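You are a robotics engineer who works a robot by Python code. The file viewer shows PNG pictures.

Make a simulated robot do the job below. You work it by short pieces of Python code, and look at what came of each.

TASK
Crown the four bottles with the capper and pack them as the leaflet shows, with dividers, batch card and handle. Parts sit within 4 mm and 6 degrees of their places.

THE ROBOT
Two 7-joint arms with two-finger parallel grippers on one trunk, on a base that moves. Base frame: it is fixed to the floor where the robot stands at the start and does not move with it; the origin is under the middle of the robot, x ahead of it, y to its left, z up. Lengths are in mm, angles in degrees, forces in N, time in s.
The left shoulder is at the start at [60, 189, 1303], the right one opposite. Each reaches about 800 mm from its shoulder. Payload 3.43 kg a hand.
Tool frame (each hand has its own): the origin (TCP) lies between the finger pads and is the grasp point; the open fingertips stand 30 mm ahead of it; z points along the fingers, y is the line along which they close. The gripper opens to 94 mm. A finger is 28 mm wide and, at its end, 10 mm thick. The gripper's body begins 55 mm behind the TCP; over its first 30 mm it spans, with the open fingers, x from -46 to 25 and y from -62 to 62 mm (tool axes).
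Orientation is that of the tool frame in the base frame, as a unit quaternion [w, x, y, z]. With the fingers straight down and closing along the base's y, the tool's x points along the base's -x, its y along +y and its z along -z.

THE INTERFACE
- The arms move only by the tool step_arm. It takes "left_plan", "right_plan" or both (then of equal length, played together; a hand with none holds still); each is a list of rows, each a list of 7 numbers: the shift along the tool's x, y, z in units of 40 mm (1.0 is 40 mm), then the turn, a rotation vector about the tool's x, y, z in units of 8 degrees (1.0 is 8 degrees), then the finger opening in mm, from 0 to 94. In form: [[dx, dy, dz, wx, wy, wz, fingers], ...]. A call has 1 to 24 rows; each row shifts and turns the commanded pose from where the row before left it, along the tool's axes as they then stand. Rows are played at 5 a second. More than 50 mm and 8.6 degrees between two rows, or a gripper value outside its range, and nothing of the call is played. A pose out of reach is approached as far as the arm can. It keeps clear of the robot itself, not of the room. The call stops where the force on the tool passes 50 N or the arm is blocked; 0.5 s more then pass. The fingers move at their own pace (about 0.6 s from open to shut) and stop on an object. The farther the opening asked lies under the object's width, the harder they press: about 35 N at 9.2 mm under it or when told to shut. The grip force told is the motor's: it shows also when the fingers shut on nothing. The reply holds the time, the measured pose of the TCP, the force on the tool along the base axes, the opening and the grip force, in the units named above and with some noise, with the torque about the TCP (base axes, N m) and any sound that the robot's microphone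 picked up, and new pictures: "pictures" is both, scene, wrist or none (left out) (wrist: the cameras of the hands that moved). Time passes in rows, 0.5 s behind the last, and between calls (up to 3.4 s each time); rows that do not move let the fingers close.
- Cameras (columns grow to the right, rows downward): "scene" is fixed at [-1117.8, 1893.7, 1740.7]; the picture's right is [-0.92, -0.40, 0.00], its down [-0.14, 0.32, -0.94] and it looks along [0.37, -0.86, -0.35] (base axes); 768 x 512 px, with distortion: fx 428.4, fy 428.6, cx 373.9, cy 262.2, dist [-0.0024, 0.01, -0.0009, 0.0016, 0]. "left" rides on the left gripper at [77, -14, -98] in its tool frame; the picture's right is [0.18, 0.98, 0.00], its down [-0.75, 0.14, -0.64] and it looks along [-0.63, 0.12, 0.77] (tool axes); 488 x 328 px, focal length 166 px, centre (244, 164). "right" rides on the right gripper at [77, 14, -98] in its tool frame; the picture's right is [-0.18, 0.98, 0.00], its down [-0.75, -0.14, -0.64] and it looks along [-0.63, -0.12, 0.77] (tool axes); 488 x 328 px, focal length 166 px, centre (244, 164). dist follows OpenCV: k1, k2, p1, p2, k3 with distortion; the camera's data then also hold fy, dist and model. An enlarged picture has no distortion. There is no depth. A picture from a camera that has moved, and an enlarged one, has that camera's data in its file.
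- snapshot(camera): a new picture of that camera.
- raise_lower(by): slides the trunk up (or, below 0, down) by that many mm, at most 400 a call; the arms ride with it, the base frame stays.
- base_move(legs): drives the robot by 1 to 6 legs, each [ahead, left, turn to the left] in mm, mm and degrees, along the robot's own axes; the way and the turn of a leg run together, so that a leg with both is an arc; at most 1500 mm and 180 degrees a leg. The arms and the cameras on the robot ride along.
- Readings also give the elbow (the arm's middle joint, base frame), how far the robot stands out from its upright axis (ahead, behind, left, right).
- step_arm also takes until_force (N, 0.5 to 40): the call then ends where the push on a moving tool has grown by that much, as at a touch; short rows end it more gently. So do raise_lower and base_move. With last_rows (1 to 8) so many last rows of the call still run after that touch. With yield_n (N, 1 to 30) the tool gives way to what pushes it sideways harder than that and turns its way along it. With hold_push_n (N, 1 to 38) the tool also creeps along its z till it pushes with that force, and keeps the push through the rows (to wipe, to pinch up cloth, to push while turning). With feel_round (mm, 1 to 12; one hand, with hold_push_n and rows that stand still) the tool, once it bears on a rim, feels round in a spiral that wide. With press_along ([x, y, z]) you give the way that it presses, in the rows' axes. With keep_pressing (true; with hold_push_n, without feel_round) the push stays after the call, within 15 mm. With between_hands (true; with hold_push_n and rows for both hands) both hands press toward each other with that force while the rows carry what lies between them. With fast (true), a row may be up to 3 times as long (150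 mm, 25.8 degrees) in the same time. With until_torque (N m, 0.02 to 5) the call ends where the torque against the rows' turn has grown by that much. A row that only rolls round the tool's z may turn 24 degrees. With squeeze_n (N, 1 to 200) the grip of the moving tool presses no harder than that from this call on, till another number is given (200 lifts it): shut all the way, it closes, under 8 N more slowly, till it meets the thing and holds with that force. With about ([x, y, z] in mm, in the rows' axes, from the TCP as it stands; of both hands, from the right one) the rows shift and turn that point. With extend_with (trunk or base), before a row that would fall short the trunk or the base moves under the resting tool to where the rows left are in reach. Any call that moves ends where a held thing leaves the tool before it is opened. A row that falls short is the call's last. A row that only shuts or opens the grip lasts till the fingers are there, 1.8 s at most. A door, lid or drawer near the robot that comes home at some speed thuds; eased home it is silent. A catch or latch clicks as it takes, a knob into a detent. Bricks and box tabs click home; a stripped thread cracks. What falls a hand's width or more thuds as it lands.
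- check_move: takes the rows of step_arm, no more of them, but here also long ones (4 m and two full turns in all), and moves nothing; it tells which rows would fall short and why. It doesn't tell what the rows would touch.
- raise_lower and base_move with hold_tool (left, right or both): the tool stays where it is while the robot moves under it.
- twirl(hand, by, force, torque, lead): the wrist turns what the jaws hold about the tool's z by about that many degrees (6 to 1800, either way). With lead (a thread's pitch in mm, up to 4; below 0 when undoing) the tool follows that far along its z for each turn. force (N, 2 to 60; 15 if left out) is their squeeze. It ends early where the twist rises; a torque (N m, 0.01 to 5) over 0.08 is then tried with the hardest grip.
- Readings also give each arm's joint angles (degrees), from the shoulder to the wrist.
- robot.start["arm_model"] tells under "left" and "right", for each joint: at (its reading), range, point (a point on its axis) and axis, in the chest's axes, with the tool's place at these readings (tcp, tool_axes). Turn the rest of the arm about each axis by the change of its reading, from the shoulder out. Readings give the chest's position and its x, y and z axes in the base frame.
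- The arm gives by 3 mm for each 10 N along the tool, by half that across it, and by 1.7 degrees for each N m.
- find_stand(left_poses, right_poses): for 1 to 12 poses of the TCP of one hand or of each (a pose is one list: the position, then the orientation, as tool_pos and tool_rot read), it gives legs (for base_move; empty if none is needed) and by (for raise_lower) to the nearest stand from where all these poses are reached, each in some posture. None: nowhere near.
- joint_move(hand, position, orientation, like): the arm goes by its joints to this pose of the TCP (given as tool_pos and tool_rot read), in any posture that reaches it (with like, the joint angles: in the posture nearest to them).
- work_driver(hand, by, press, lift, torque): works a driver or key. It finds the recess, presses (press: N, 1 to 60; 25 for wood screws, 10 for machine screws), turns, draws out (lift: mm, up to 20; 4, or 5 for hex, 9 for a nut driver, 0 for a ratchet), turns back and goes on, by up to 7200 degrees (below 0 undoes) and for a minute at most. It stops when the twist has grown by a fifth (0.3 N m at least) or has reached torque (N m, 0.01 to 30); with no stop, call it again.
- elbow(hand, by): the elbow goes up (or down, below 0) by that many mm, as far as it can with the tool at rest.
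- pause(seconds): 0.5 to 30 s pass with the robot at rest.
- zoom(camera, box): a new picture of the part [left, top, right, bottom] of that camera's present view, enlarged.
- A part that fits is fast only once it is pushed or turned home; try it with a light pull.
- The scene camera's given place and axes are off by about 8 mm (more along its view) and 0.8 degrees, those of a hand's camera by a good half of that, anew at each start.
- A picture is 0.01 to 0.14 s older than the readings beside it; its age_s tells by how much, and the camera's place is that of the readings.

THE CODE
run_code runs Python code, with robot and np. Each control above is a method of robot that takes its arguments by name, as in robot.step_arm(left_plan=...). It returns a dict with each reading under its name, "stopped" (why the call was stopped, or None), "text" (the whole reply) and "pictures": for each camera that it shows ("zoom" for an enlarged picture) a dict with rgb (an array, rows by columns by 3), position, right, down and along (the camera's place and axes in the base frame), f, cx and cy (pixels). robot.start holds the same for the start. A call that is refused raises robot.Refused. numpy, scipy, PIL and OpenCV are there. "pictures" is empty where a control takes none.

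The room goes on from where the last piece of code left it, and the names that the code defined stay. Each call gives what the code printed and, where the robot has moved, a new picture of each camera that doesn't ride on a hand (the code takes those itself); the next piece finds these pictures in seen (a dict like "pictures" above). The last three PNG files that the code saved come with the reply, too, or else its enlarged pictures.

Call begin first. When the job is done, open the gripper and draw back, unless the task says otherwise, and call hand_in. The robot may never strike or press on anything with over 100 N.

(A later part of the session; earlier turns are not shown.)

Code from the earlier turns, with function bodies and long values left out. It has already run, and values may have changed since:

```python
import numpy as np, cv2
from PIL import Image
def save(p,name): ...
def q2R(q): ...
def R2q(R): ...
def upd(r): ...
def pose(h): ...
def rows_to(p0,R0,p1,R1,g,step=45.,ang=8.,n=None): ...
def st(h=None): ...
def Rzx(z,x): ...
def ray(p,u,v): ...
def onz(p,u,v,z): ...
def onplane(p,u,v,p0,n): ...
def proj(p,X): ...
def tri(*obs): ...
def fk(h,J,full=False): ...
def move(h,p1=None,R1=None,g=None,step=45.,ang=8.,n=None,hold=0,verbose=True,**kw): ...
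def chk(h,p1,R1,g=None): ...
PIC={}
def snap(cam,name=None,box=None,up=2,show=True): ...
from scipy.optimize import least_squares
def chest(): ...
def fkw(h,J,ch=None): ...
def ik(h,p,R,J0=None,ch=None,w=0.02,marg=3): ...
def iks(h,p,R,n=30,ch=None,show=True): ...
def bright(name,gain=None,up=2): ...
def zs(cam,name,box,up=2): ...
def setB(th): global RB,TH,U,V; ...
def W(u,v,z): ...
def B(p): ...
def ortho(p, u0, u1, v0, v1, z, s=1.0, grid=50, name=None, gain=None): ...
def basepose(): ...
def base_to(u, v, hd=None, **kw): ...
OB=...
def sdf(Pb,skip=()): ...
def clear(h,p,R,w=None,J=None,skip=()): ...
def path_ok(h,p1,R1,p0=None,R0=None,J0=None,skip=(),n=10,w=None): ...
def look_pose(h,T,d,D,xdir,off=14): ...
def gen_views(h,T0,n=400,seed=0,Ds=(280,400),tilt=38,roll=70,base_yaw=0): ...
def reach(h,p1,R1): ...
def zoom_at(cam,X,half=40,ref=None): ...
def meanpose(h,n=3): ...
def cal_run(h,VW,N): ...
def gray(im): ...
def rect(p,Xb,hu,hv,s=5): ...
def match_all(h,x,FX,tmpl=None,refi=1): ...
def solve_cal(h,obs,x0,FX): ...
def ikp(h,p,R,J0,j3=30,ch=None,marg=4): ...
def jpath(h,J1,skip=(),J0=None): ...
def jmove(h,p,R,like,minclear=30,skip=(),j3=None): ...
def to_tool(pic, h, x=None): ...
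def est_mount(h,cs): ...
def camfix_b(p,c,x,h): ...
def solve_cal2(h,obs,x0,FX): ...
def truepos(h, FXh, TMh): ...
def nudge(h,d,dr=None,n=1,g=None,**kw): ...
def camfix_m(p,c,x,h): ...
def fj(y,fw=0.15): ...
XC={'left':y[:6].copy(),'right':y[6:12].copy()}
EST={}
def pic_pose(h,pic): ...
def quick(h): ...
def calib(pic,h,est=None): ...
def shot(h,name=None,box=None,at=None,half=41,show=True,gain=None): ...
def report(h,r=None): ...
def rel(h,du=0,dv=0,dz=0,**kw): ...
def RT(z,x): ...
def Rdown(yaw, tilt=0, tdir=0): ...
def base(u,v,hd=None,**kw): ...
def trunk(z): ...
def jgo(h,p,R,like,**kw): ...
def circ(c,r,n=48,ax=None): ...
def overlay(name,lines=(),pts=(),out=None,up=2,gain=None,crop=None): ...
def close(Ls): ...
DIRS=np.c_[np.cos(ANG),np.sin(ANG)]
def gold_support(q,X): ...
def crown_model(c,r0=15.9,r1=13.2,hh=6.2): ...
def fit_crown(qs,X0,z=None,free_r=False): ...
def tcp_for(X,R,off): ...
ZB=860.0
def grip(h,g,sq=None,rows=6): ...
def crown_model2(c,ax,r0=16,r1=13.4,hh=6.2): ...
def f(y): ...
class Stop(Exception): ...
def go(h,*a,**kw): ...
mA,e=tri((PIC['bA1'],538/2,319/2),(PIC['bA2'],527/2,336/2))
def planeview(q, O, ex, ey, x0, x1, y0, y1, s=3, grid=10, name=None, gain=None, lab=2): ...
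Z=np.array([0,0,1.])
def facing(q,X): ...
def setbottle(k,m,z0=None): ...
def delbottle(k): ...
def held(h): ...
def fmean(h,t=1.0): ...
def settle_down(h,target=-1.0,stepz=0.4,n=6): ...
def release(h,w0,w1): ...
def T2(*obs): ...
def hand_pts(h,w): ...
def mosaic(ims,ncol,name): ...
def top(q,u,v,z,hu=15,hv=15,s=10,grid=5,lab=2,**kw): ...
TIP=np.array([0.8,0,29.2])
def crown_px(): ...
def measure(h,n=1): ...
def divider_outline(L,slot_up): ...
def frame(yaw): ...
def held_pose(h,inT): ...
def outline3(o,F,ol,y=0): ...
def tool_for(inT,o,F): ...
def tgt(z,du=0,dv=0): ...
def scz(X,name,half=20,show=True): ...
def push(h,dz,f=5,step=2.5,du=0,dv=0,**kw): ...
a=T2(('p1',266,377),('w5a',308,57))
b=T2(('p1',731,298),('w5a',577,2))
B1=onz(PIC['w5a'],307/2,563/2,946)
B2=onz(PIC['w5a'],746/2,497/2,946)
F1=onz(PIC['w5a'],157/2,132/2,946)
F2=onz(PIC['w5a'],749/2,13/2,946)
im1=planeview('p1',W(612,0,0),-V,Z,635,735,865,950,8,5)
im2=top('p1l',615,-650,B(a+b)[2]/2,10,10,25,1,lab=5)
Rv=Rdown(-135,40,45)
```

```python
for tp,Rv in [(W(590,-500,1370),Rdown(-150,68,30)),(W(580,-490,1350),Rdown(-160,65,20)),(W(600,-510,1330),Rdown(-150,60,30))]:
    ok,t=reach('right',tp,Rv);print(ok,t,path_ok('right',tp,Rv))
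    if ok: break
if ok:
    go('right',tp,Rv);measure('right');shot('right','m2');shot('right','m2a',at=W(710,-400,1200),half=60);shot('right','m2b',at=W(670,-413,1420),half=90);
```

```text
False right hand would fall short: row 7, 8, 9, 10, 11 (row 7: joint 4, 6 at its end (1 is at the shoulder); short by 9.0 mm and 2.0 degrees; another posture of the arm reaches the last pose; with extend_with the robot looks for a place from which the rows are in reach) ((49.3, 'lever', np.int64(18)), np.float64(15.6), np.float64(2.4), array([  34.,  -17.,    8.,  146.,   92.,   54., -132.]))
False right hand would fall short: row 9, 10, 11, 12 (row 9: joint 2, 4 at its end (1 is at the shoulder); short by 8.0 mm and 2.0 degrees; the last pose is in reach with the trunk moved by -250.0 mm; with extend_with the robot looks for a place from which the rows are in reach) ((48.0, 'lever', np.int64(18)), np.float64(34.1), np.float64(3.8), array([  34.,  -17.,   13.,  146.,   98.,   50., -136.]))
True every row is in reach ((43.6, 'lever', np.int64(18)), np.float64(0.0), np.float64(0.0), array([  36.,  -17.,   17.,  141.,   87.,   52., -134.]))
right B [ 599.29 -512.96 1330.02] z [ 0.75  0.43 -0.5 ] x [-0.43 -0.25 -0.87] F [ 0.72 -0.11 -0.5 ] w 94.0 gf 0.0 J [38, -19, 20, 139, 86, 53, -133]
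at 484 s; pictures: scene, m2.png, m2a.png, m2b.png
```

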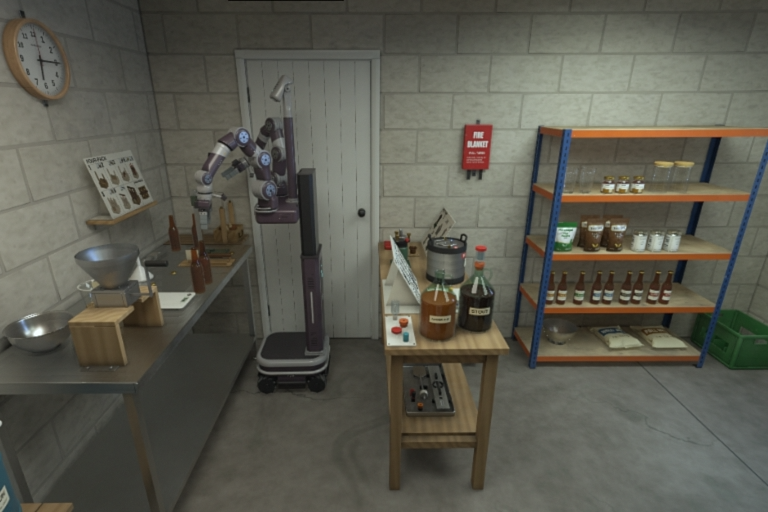

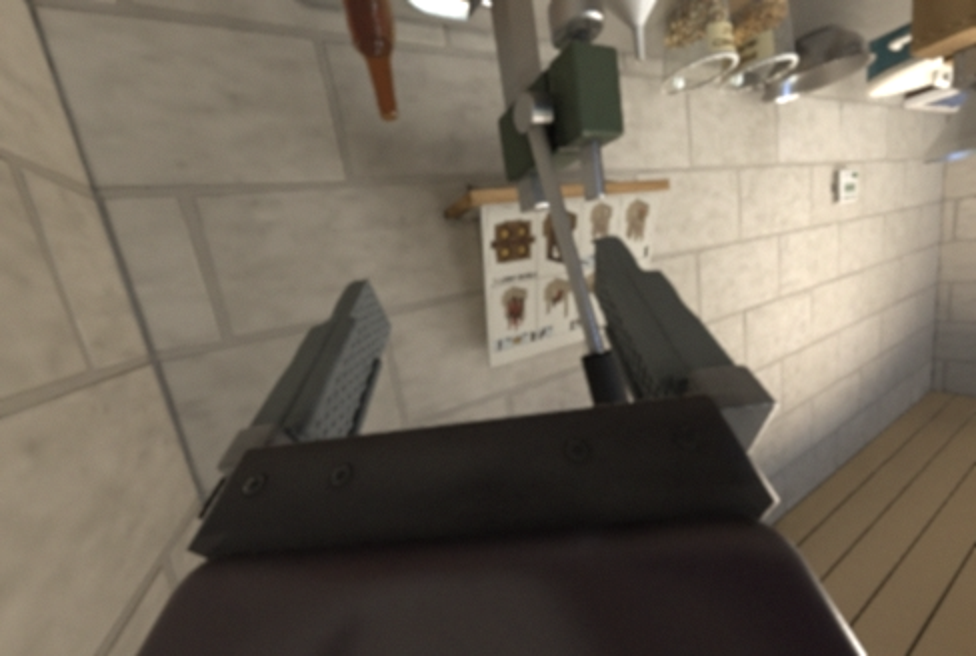

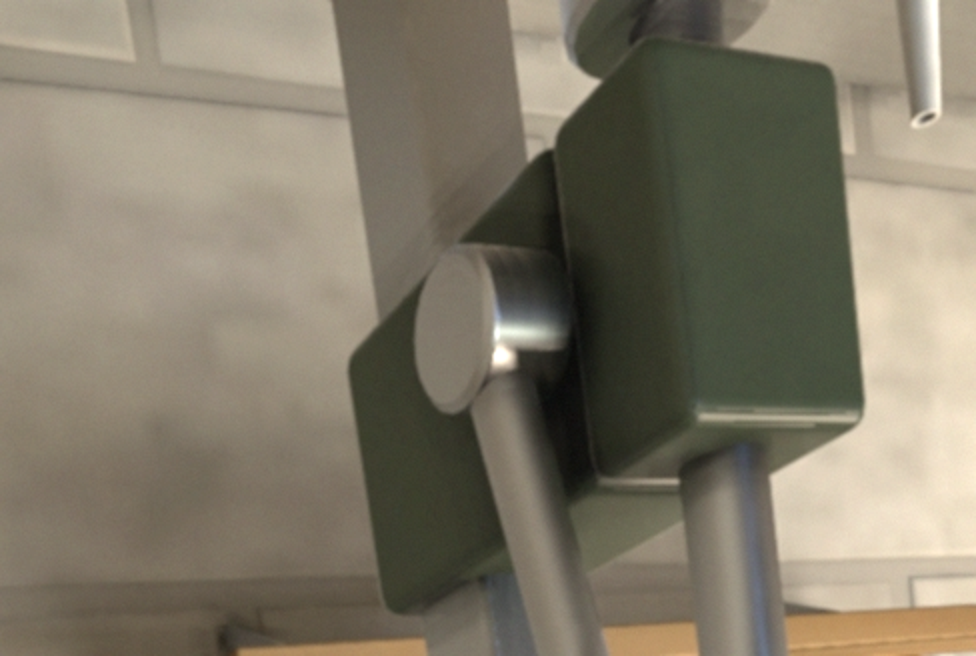

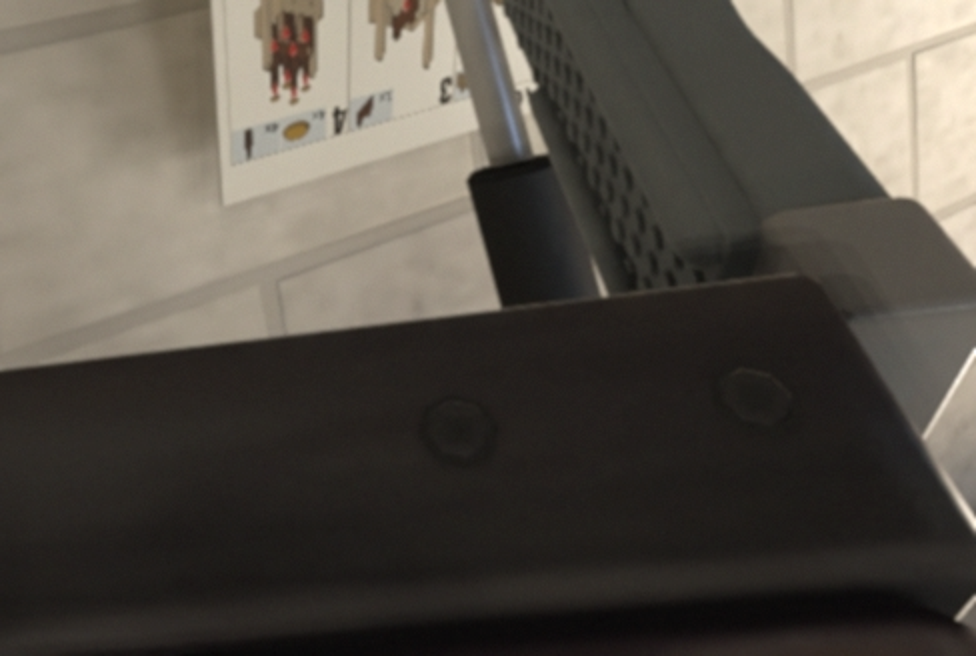

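```python
for n in ('a1','a2','a3','a4','a5','a6'): PIC[n+'c']=calib(PIC[n],'left',pic_pose('left',PIC[n]))
print('hub face');HUB=T2(('m1a',403,295),('m2a',452,332))
print('head front top corners');h1=T2(('m1a',597,386),('m2a',698,414));h2=T2(('m1a',694,379),('m2a',862,416))
print('ram top');T2(('m1a',625,560),('a3c',570,122),('a6c',903,411))
print('grip bottom');GB=T2(('m2b',514,170),('a4c',763,104),('a5c',930,366))
print('lever plane pts');vL=B(HUB)[1]+8
for n,u,v in (('m1a',440,350),('m1a',527,615),('m2a',505,400),('m2a',570,650),('m2b',514,170),('a4c',763,104),('a4c',852,3)):
    print(n,B(onplane(PIC[n],u/2,v/2,W(0,vL,0),V)))
im1=planeview('m1a',W(0,-361,0),-U,Z,-760,-640,1120,1280,4,10)
im2=top('k2b',715,-370,877,60,70,5,10)
mosaic([im1,im2],2,'o1')
```

```text
hub face
    [ 712.9 -405.5 1198.6] [0.3, 0.3]
head front top corners
    [ 678.6 -382.6 1227. ] [0.1, 0.1]
    [ 679.5 -344.  1226.5] [0.1, 0.1]
ram top
    [ 691.6 -367.2 1267.4] [0.4, 0.7, 0.3]
grip bottom
    [ 672.5 -399.  1378.3] [2.0, 3.1, 2.7]
lever plane pts
m1a [ 711.09 -397.46 1212.31]
m1a [ 697.31 -397.46 1275.38]
m2a [ 711.1  -397.46 1211.01]
m2a [ 701.33 -397.46 1257.97]
m2b [ 672.74 -397.46 1380.42]
a4c [ 670.2  -397.46 1375.87]
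a4c [ 654.03 -397.46 1461.72]
at 484 s; pictures: o1.png
```

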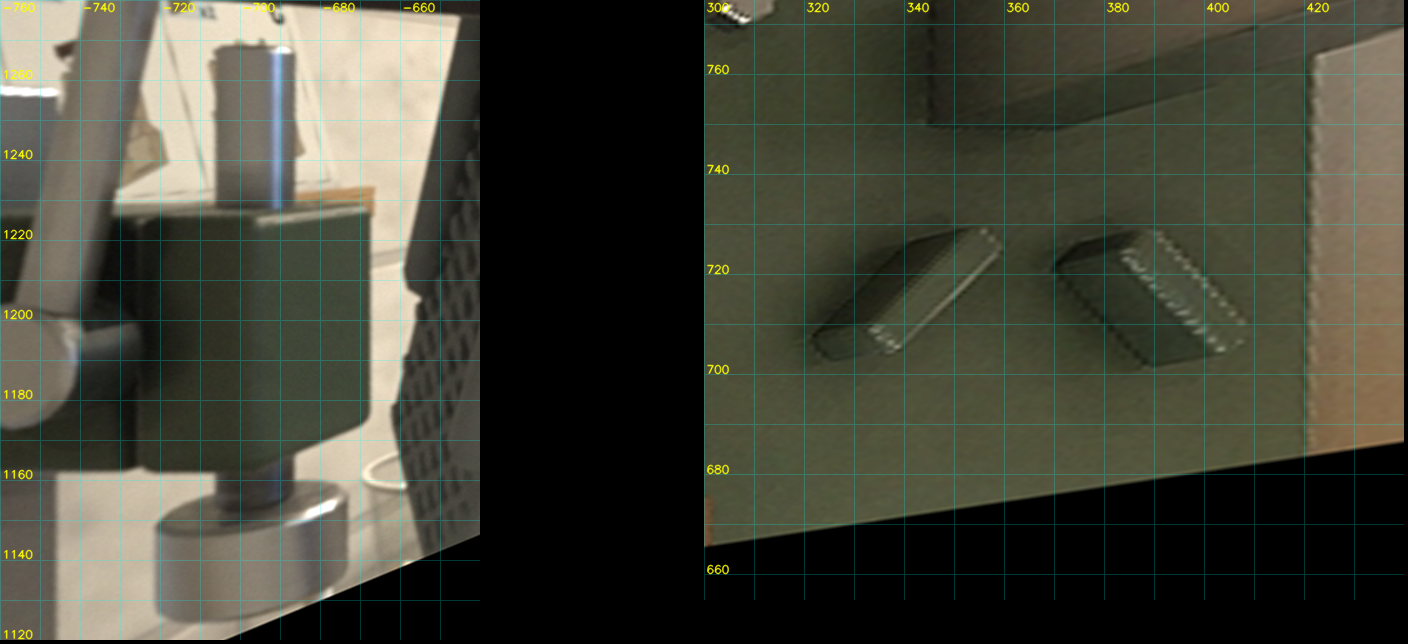

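```python
OB['caphead']=(676,790,-408,-340,1130,1270);OB['lever']=(655,725,-412,-386,1190,1380);OB['lever2']=(638,686,-412,-386,1370,1468)
OB['capcol']=(748,780,-380,-342,860,1260);OB['capbase']=(620,800,-445,-290,860,875);OB['rack']=(535,840,-275,-145,860,885);OB['card']=(725,802,-208,-200,860,942);OB['handle']=(545,755,-262,-238,860,910)
jgo('right',W(540,-580,1200),Rdown(170,8,0),[20,0,20,125,0,25,-10])
r=base(170,-230)
K3=W(650,-98,860)
go('left',W(600,-60,1170),Rdown(180))
go('left',tcp_for(K3+[0,0,70],Rdown(180),TIP),Rdown(180),g=50)
measure('left');shot('left','c1',at=K3,show=False);K3=fit_crown([PIC['c1']],K3,z=ZB)
overlay('c1',[close(circ(K3,16)),close(circ(K3+[0,0,6.2],13.4))]);
```

```text
plan [ 23.  -5.  20. 133.   7.  25. -19.] 0.0 0.0 ((69.1, 'lever', np.int64(18)), array([ 532., -580., 1200.]), array([ 599., -509., 1331.]))
right at [ 540.72 -581.47 1198.8 ] err [ 1.27 -1.03 -1.2 ] J [23.4, -0.8, 12.2, 136.8, 7.0, 24.6, -19.1] None
right B [ 540.88 -581.57 1199.49] z [ 0.14 -0.   -0.99] x [-0.97  0.18 -0.14] F [ 0.04  0.09 -0.8 ] w 94.0 gf 0.0 J [23, -1, 12, 137, 7, 25, -19]
base [ 172.11 -233.76    0.  ] 24.9 None
left B [ 602.37  -62.06 1170.54] z [-0.  0. -1.] x [-1.  0.  0.] F [-0.63  0.07 -0.4 ] w 93.9 gf 0.0 J [-4, 14, 26, 98, 0, 42, 3]
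left B [649.9  -98.97 958.94] z [-0.  0. -1.] x [-1.  0.  0.] F [0. 0. 0.] w 50.4 gf 0.1 J [-8, 49, 32, 75, 0, 24, 8]
crown [646.05 -93.59 860.  ] r 15.9 rms 0.11
at 494 s; pictures: scene, c1.png
```

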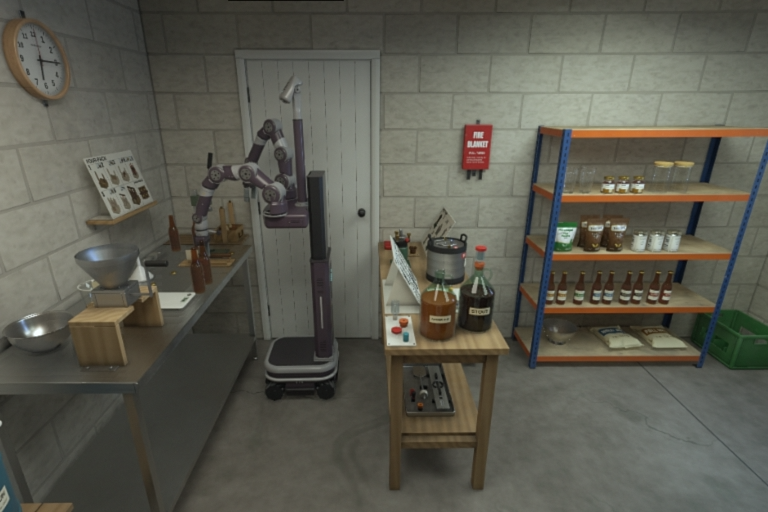

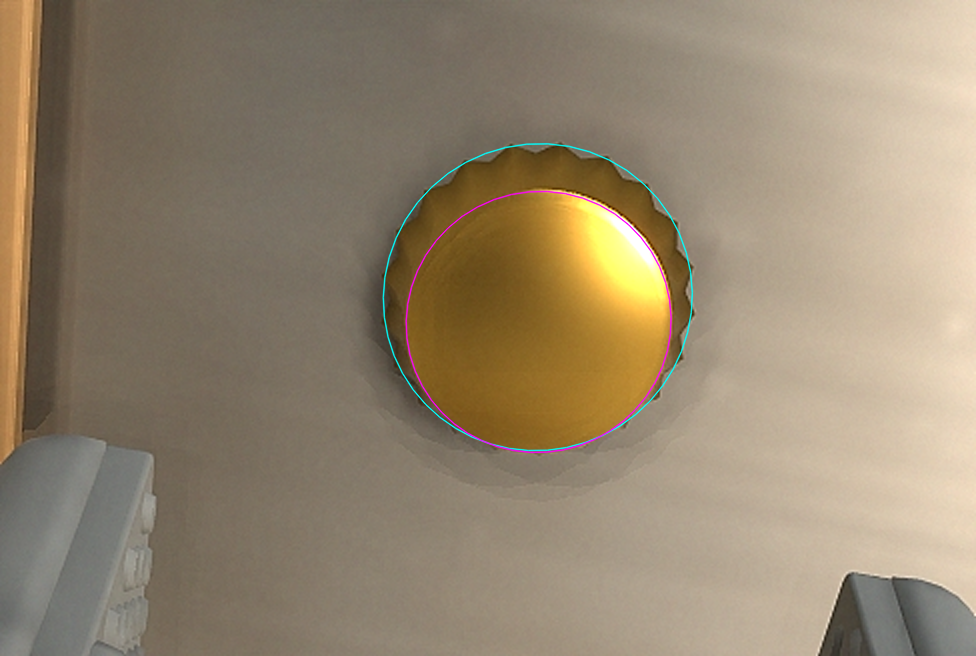

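```python
CBOX=[200,100,282,155]
def crown_in_tool(h,z=29.6,name=None,box=None):
    q=shot(h,name,box=box or CBOX,show=False);qt=to_tool(q,h,XC[h]);X0=np.array([0.8,0,26.])
    sup=gold_support(qt,X0);ax=np.array([0,0,-1.])
    def f(y): return ((proj(qt,crown_model2(np.array([y[0],y[1],z]),ax,15.8))@DIRS.T).max(0)-sup)*150/qt['f']
    s_=least_squares(f,[0,0],loss='soft_l1',f_scale=0.15);c=np.array([*s_.x,z]);print('crown in tool',c,'rms',np.median(abs(s_.fun)).round(2))
    if name: overlay(qt,[close(circ(c,16,ax=ax)),close(circ(c+6.2*ax,13.4,ax=ax))],out=name)
    return c
R0=Rdown(180)
go('left',tcp_for(K3+[0,0,10],R0,TIP),R0,g=44,fine=1,step=15,minclear=0)
push('left',-14,3,2)
cT=crown_in_tool('left',29.2,'c1')
```

```text
left B [646.85 -93.59 899.2 ] z [ 0.  0. -1.] x [-1.  0.  0.] F [-0.38 -0.59  0.2 ] w 44.4 gf 0.1 J [-7, 59, 32, 69, 1, 20, 6]
moved [ 1.08  0.5  -8.89] now [647.93 -93.09 890.31] F [ 0.01  0.09 -0.12] T [ 0.01 -0.    0.01] | stopped in row 6 (left hand): the force on the tool changed  []
crown in tool [ 3.25  0.06 29.2 ] rms 0.11
at 498 s; pictures: scene, c1.png
```

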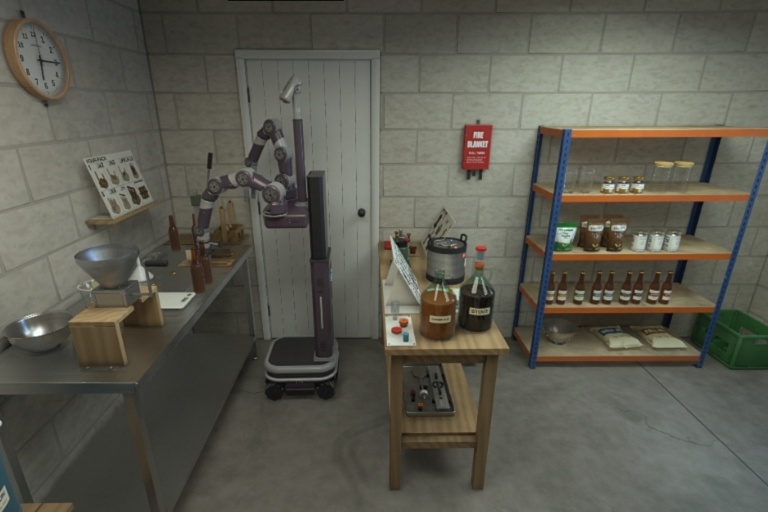

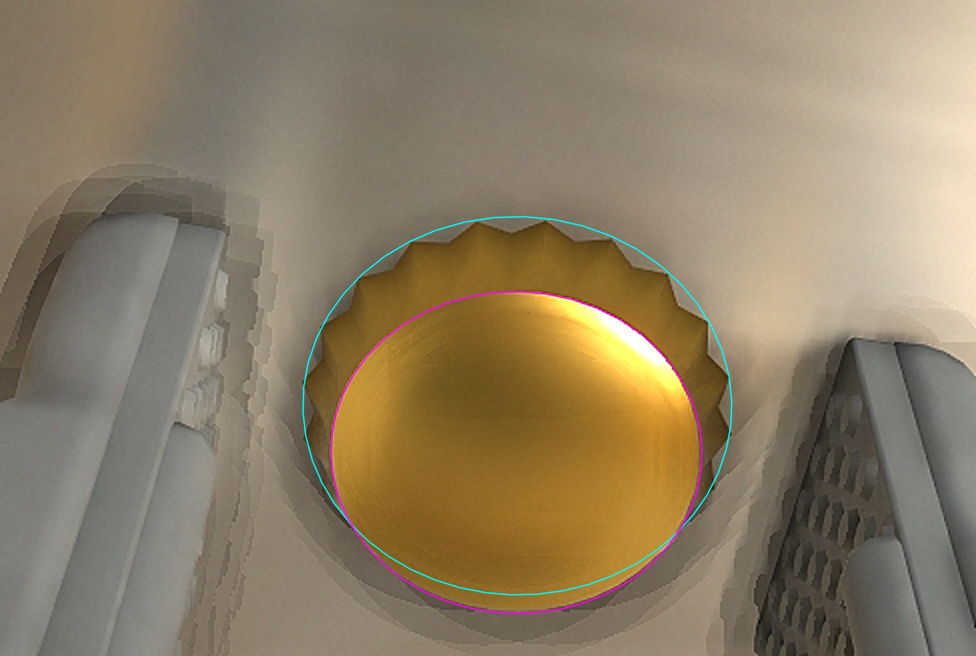

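```python
def touch_down(h,f=1.0,stepz=0.4,n=6):
    for i in range(n):
        fm=fmean(h,0.8)
        if fm[2]>f:break
        rel(h,dz=-stepz,verbose=False)
    print('pressing',fm,i)
touch_down('left',0.8)
grip('left',35,6,4);grip('left',0,6,8)
crown_in_tool('left',29.2)
rel('left',dz=7,n=3)
for i in range(5):
    crown_in_tool('left',29.2);r=upd(robot.pause(seconds=4));print(r['left_gripper_width'],r['left_grasp_force'])
crown_in_tool('left',29.2,'c1');
```

```text
pressing [0.11 0.62 1.89] 1
left w 36.3 gf 0.1 F [-0.02  0.13  2.23] None
left w 33.5 gf 7.2 F [ 0.04 -0.4   2.23] None
crown in tool [ 2.34 -0.02 29.2 ] rms 0.12
left B [647.93 -93.09 896.91] z [ 0.   -0.01 -1.  ] x [-1.   -0.01 -0.  ] F [-0.23 -0.99  0.1 ] w 33.5 gf 7.0 J [-7, 59, 32, 68, 1, 20, 6]
crown in tool [ 2.51 -0.06 29.2 ] rms 0.2
33.5 7.4
crown in tool [ 2.56 -0.03 29.2 ] rms 0.2
33.5 7.5
crown in tool [ 2.59 -0.04 29.2 ] rms 0.2
33.5 7.8
crown in tool [ 2.56 -0.03 29.2 ] rms 0.22
33.5 7.4
crown in tool [ 2.52 -0.02 29.2 ] rms 0.19
33.5 7.7
crown in tool [ 2.52 -0.03 29.2 ] rms 0.2
at 525 s; pictures: scene, c1.png
```

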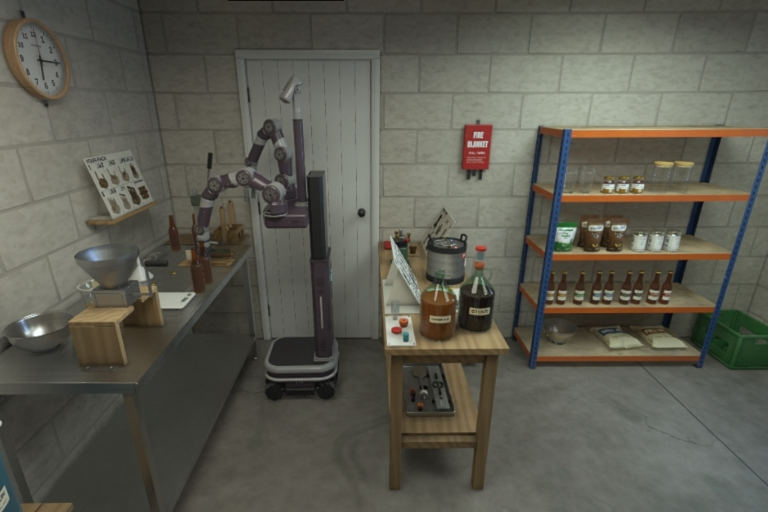

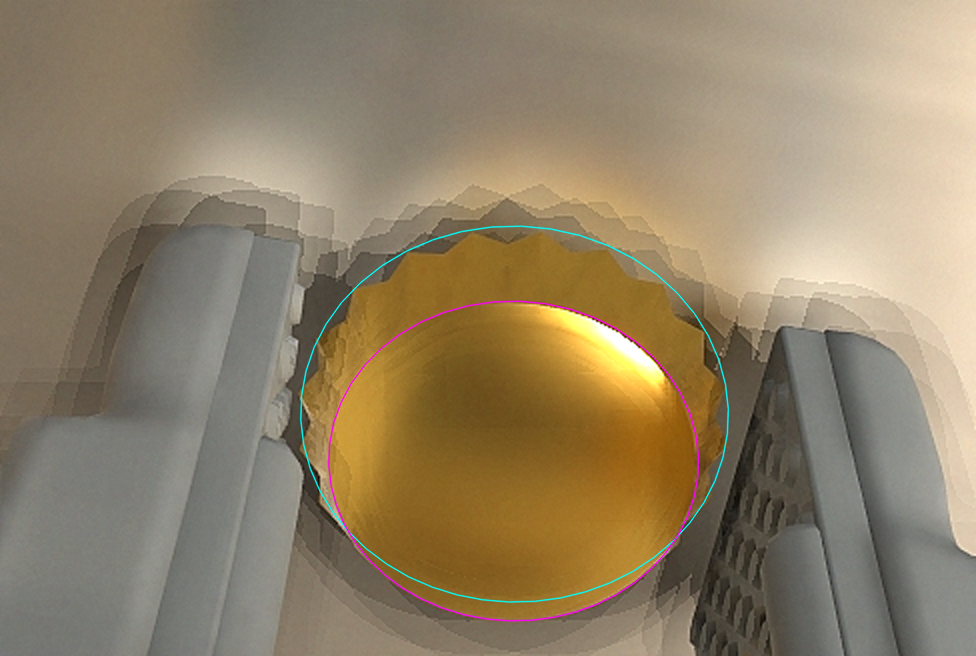

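```python
cT=np.array([2.55,-0.03,29.3]);ZM=1088.3
def crown_to(X,R=None,**kw):
    R=R0 if R is None else R
    return go('left',tcp_for(X,R,cT),R,**kw)
go('left',EST['left'][0]+[0,0,100],step=20,minclear=-5)
crown_to(W(640,-40,1130),step=20)
crown_to(W(585+28,95,ZM+20),step=20,fine=1,minclear=0)
def mouth_view(h,m,name='o1',z=None,half=41):
    z=ZM if z is None else z
    measure(h);q=shot(h,'mv',at=np.r_[m[:2],z],show=False,half=half);b=B(m)
    im=top(q,b[0],b[1],z,20,20,20,2,lab=2)
    Image.fromarray(im).save(name+'.png');return q
mouth_view('left',mA);bright('mv')
print(crown_in_tool('left',29.3))
```

```text
left B [647.86 -93.85 996.38] z [ 0.   -0.01 -1.  ] x [-1.   -0.01 -0.  ] F [ 0.06 -0.36 -0.3 ] w 33.5 gf 6.9 J [-7, 43, 32, 79, 0, 26, 7]
left B [ 642.87  -37.01 1159.56] z [-0.  0. -1.] x [-1.  0.  0.] F [ 0.15 -0.4   0.  ] w 33.5 gf 7.4 J [0, 22, 25, 89, 0, 45, -1]
left B [ 615.55   95.03 1137.6 ] z [ 0.  0. -1.] x [-1.  0.  0.] F [-0.1  -0.94  0.3 ] w 33.5 gf 6.9 J [19, 23, 27, 90, 0, 40, -20]
crown in tool [ 2.33 -0.11 29.3 ] rms 0.11
[ 2.33 -0.11 29.3 ]
at 533 s; pictures: scene, o1.png, mv.png
```

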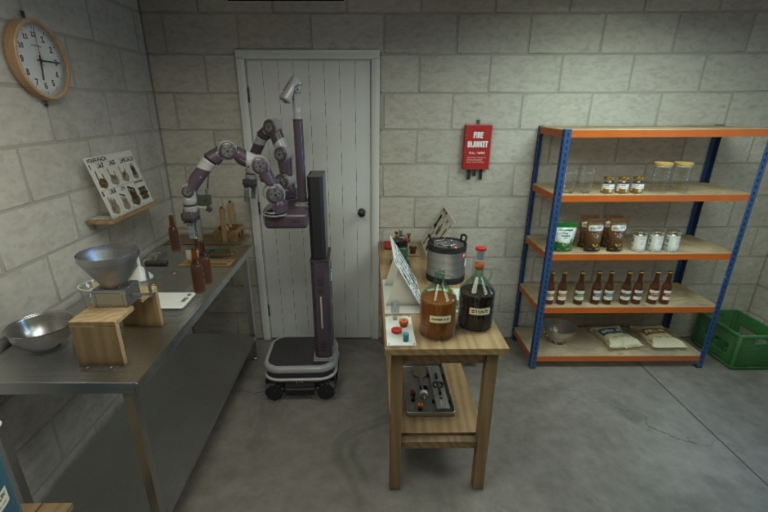

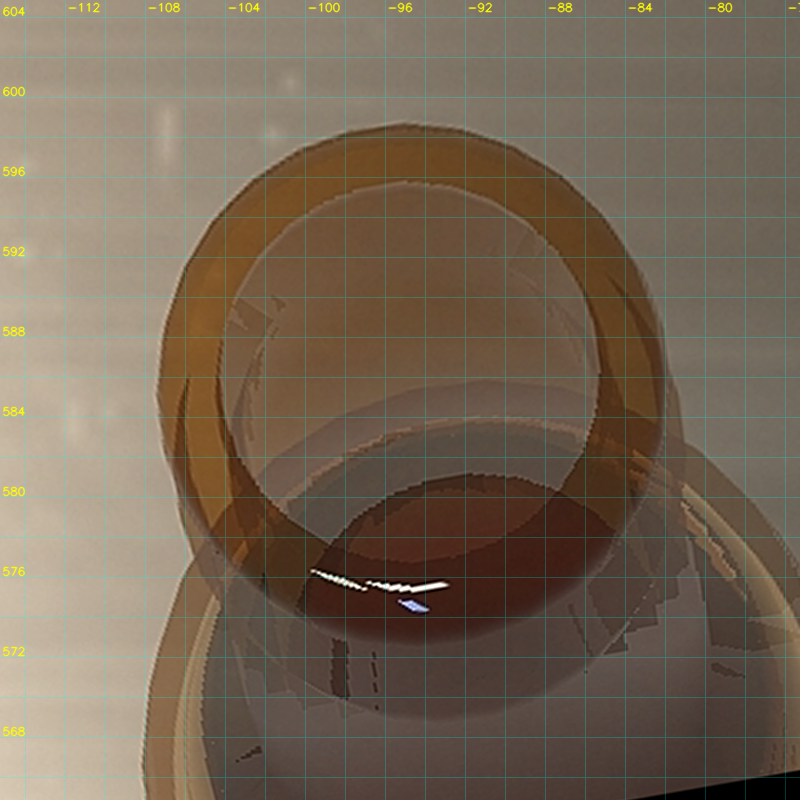

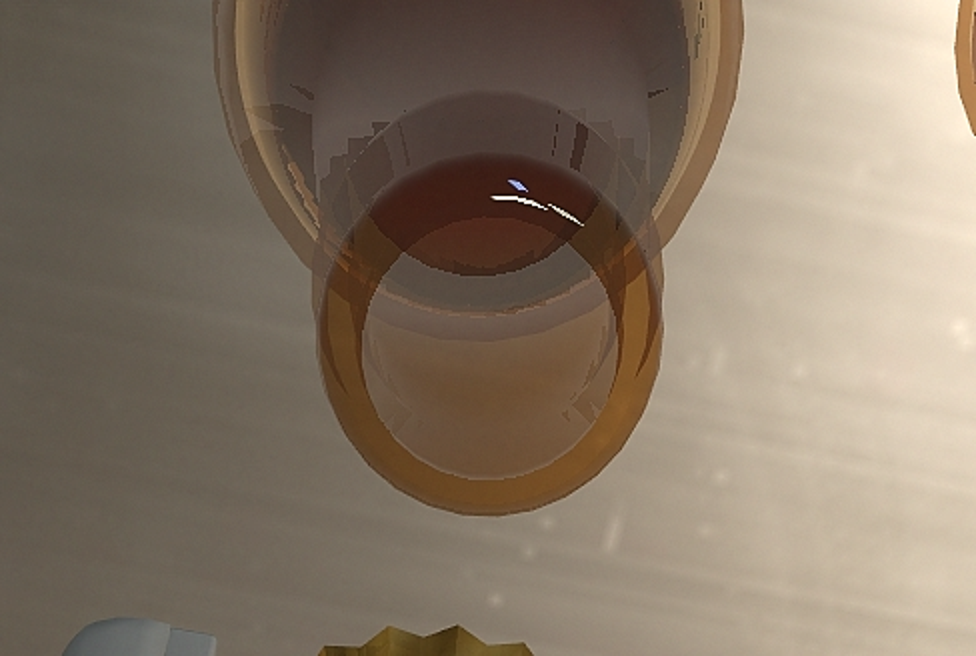

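```python
mA=W(586.3,94.8,ZM);cT=np.array([2.45,-0.07,29.3])
def neck_lines(m):
    return [close(circ(m+[0,0,-dz],r)) for dz,r in ((0,9.5),(3.5,13.0),(16,13.9),(65,16))]
crown_to(mA+[0,0,14],check=False,step=10)
crown_to(mA+[0,0,4],check=False,step=5)
measure('left');p,R=EST['left'];print(B(p+R@cT-mA))
shot('left','c1',box=[195,70,295,150],show=False)
m_assumed=p+R@cT;m_assumed[2]=ZM
overlay('c1',neck_lines(m_assumed))
scz(mA,'e1',9);
```

```text
left B [ 588.75   94.87 1131.6 ] z [ 0.  0. -1.] x [-1.  0.  0.] F [ 0.37 -0.39  0.4 ] w 33.5 gf 7.2 J [20, 19, 29, 95, 0, 37, -20]
left B [ 588.75   94.87 1121.6 ] z [ 0.  0. -1.] x [-1.  0.  0.] F [0.12 0.27 0.  ] w 33.5 gf 7.5 J [20, 20, 30, 95, 0, 35, -21]
[-0.27  0.42  4.28]
at 535 s; pictures: scene, c1.png, e1.png
```

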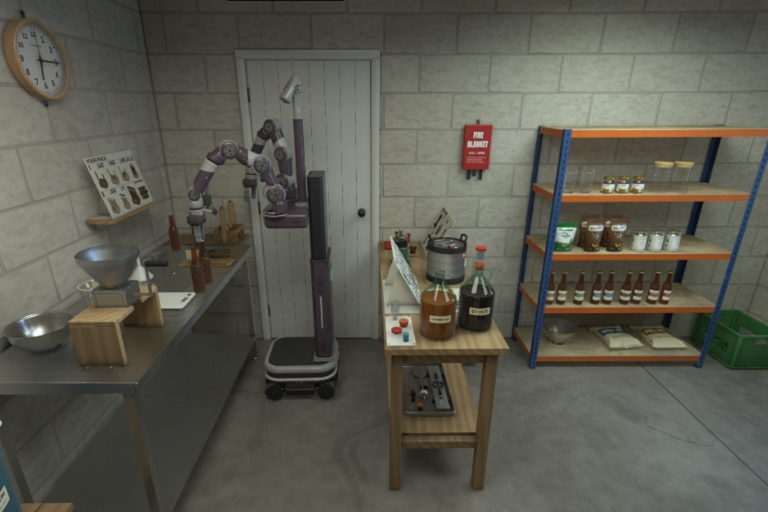

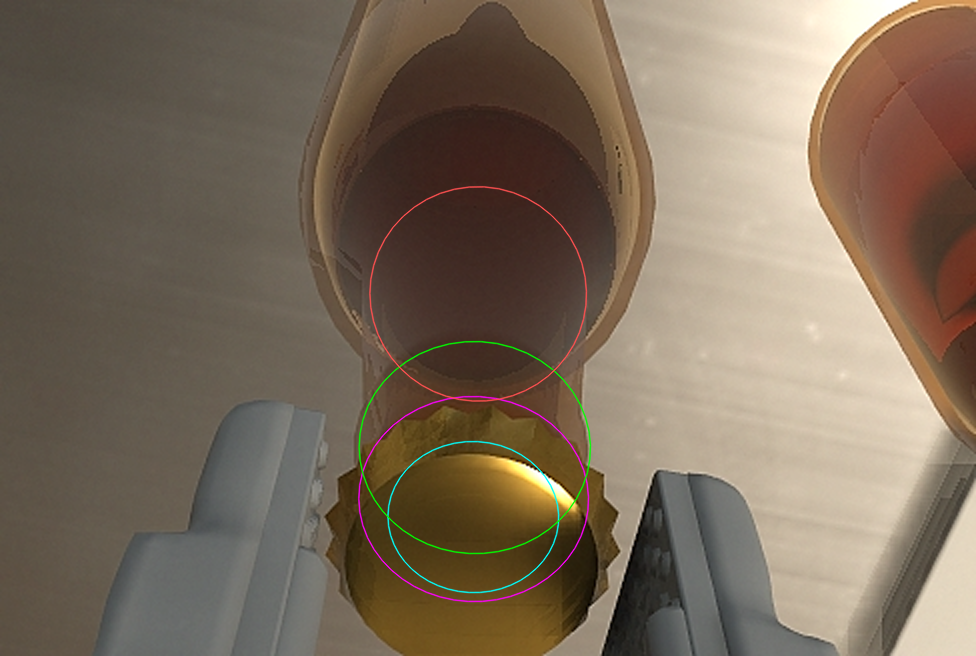

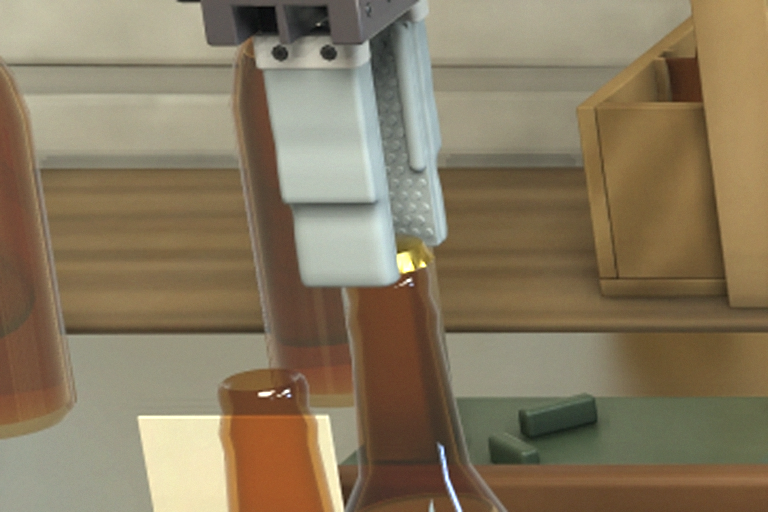

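```python
q=PIC['e1'];print(q['f'])
im=planeview(q,mA,facing(q,mA),Z,-60,0,-35,15,16,2,'o1',lab=5)
```

```text
6708.5
at 535 s; pictures: o1.png
```

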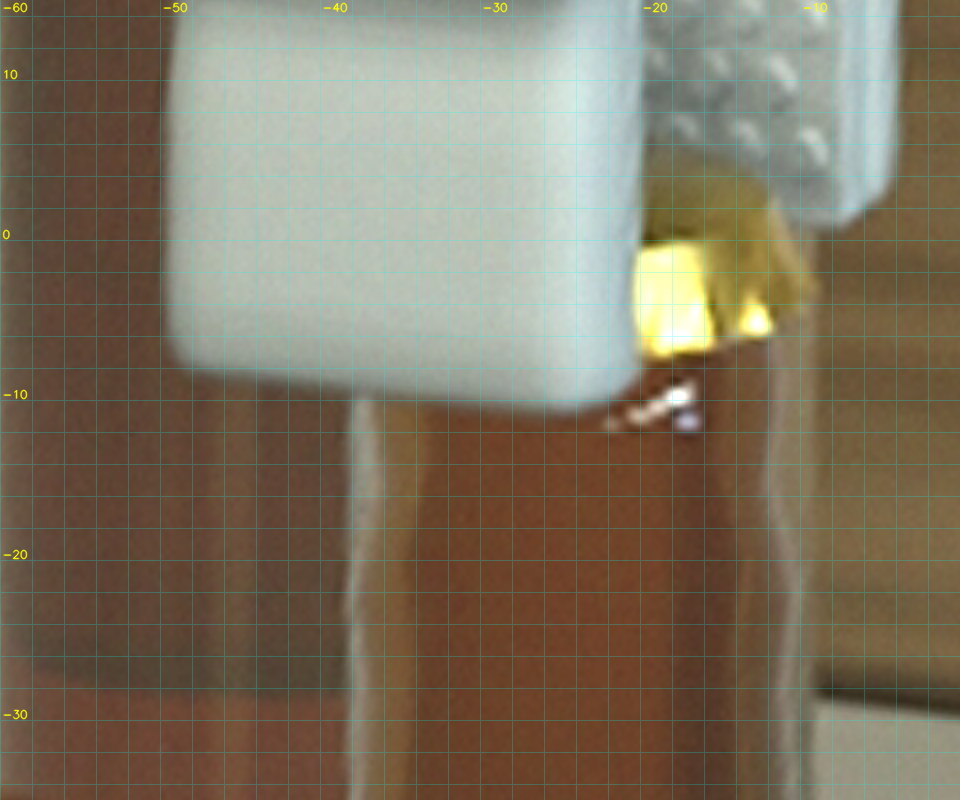

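```python
push('left',-12,2,1.5,du=-0.3,dv=-0.3)
p,R=EST['left'];d=B(p+R@cT-mA);print(d)
crown_in_tool('left',29.3,'c1')
scz(mA,'e1',9);
```

```text
moved [-0.81  0.13 -3.81] now [ 587.55   95.44 1118.08] F [ 0.38  0.27 -0.06] T [-0.01 -0.02 -0.04] | stopped in row 5 (left hand): the force on the tool changed  []
[-1.08  0.57  0.47]
crown in tool [ 4.77 -0.42 29.3 ] rms 1.32
at 537 s; pictures: scene, c1.png, e1.png
```

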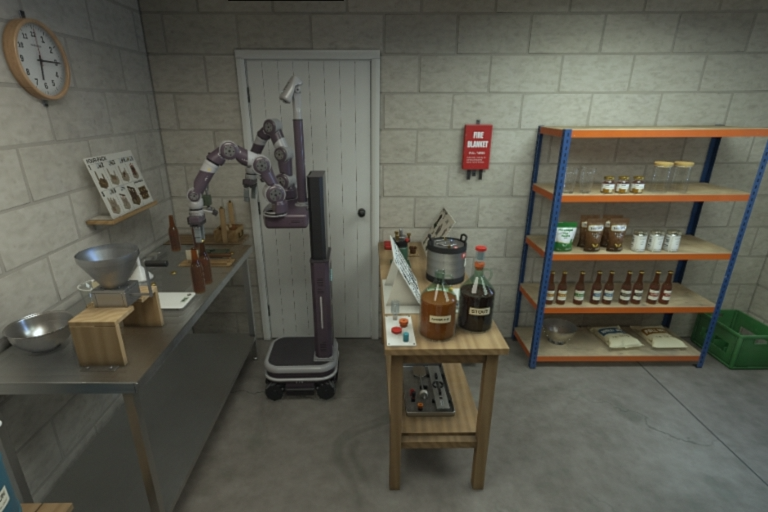

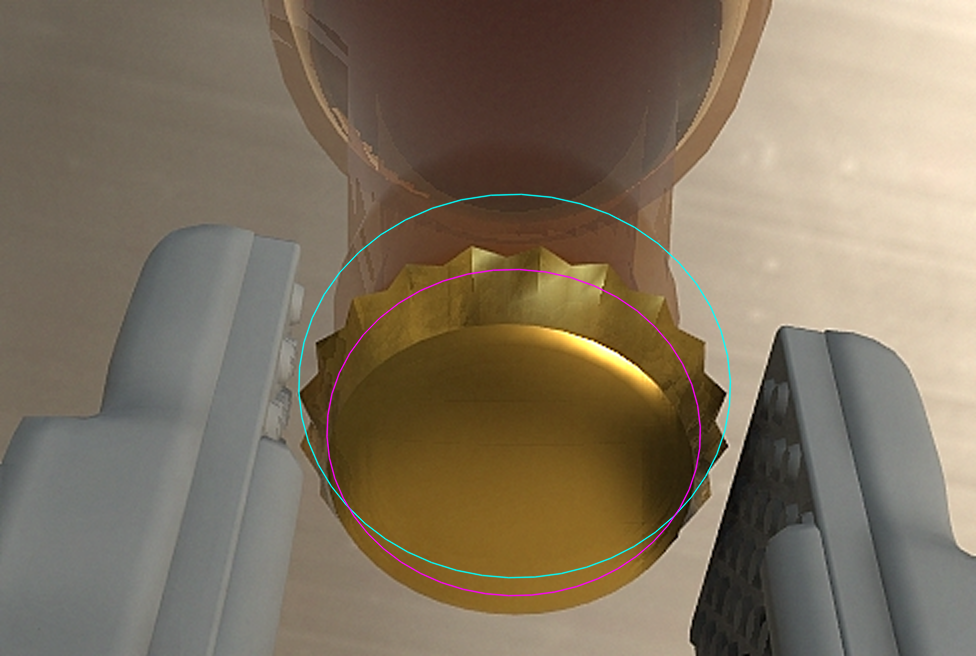

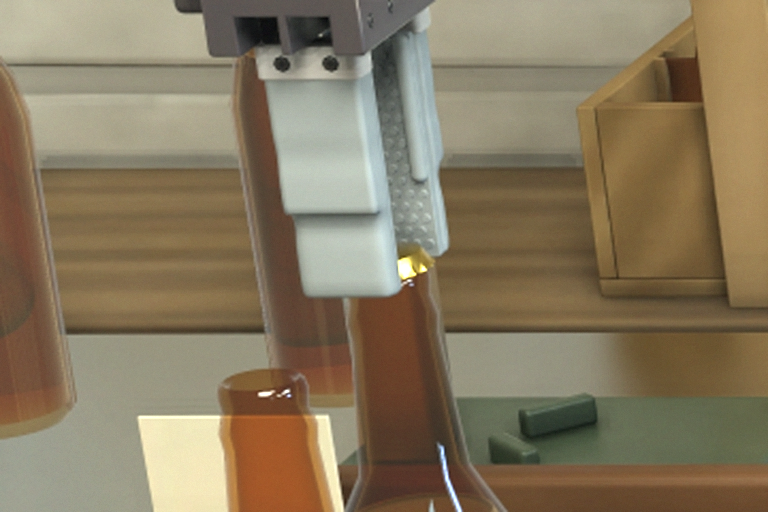

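```python
rel('left',du=-1.3)
shot('left','c2',box=CBOX)
push('left',-8,2.5,1)
p,R=EST['left'];d=B(p+R@cT-mA);print(d)
shot('left','c1',box=CBOX)
q=scz(mA,'e1',9,False);planeview(q,mA,facing(q,mA),Z,-60,0,-35,15,16,2,'o1',lab=5);
```

```text
left B [ 586.25   95.44 1118.08] z [ 0.  0. -1.] x [-1. -0. -0.] F [ 0.67  0.02 -0.6 ] w 33.5 gf 7.9 J [21, 20, 30, 95, 0, 34, -21]
moved [ 1.04  0.05 -4.28] now [ 587.28   95.49 1113.8 ] F [-0.15 -0.46 -0.04] T [-0.03  0.03  0.02] | stopped in row 8 (left hand): the force on the tool changed  []
[-1.39  0.66 -3.81]
at 541 s; pictures: scene, c2.png, c1.png, o1.png
```

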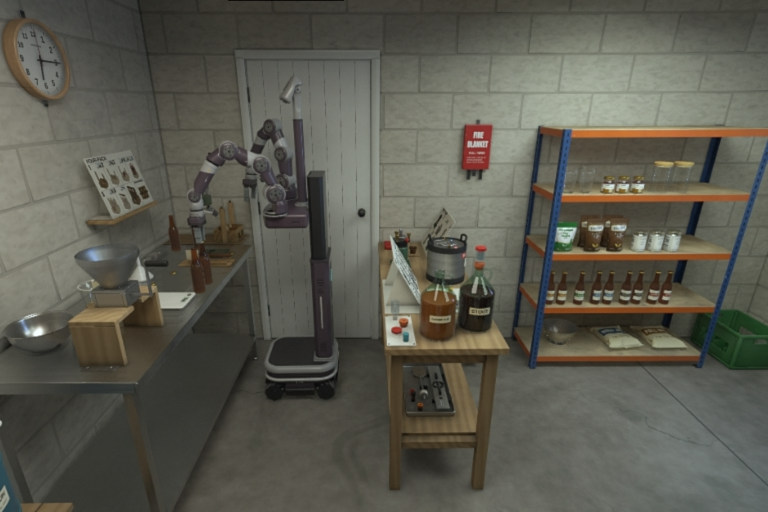

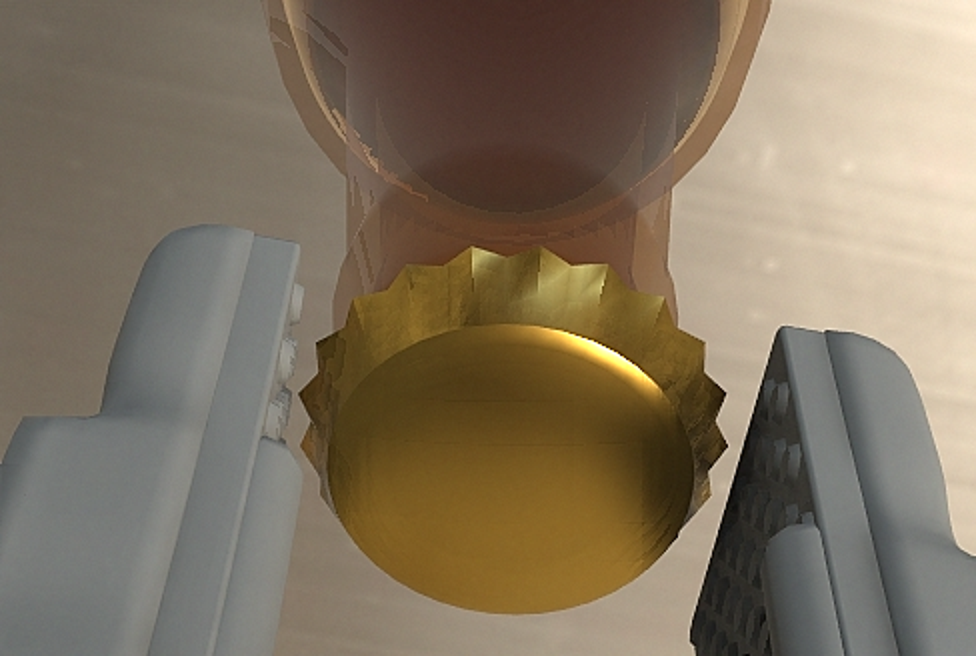

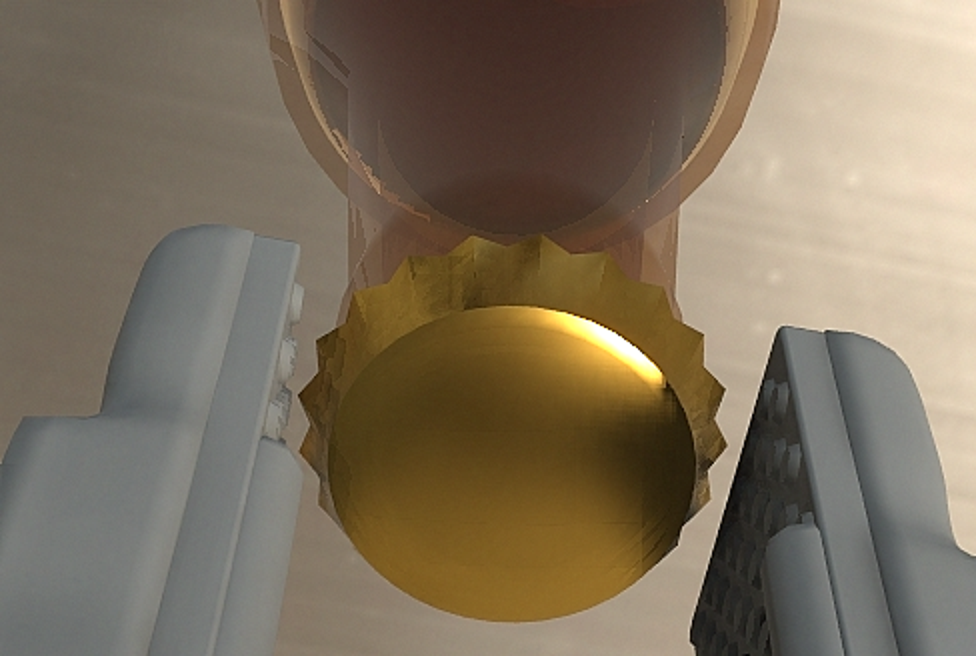

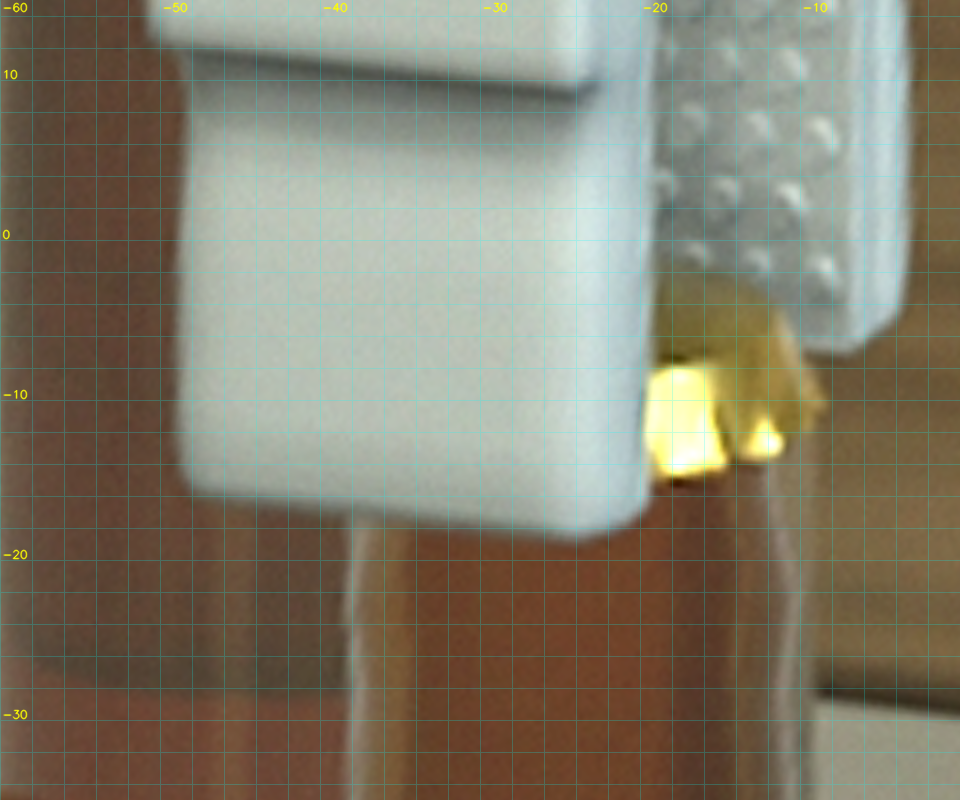

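```python
release('left',34,48)
rel('left',dz=25,n=5)
measure('left');shot('left','c1',at=mA,show=False);cc=fit_crown([PIC['c1']],mA+[0,0,-4],z=ZM-4.3);print(B(cc-mA))
overlay('c1',[close(circ(cc,16)),close(circ(cc+[0,0,6.2],13.4))])
q=scz(mA,'e1',9,False);planeview(q,mA,facing(q,mA),Z,-60,0,-35,15,16,2,'o1',lab=5);
```

```text
released w 47.7 [ 0.15 -0.4   0.2 ] None []
left B [ 587.28   95.49 1138.8 ] z [ 0.  0. -1.] x [-1. -0. -0.] F [ 0.11 -0.49  0.6 ] w 47.7 gf 0.0 J [21, 18, 29, 95, 0, 38, -21]
crown [ 584.31   95.1  1084.  ] r 15.9 rms 0.58
[-1.99  0.3  -4.3 ]
at 545 s; pictures: scene, c1.png, o1.png
```

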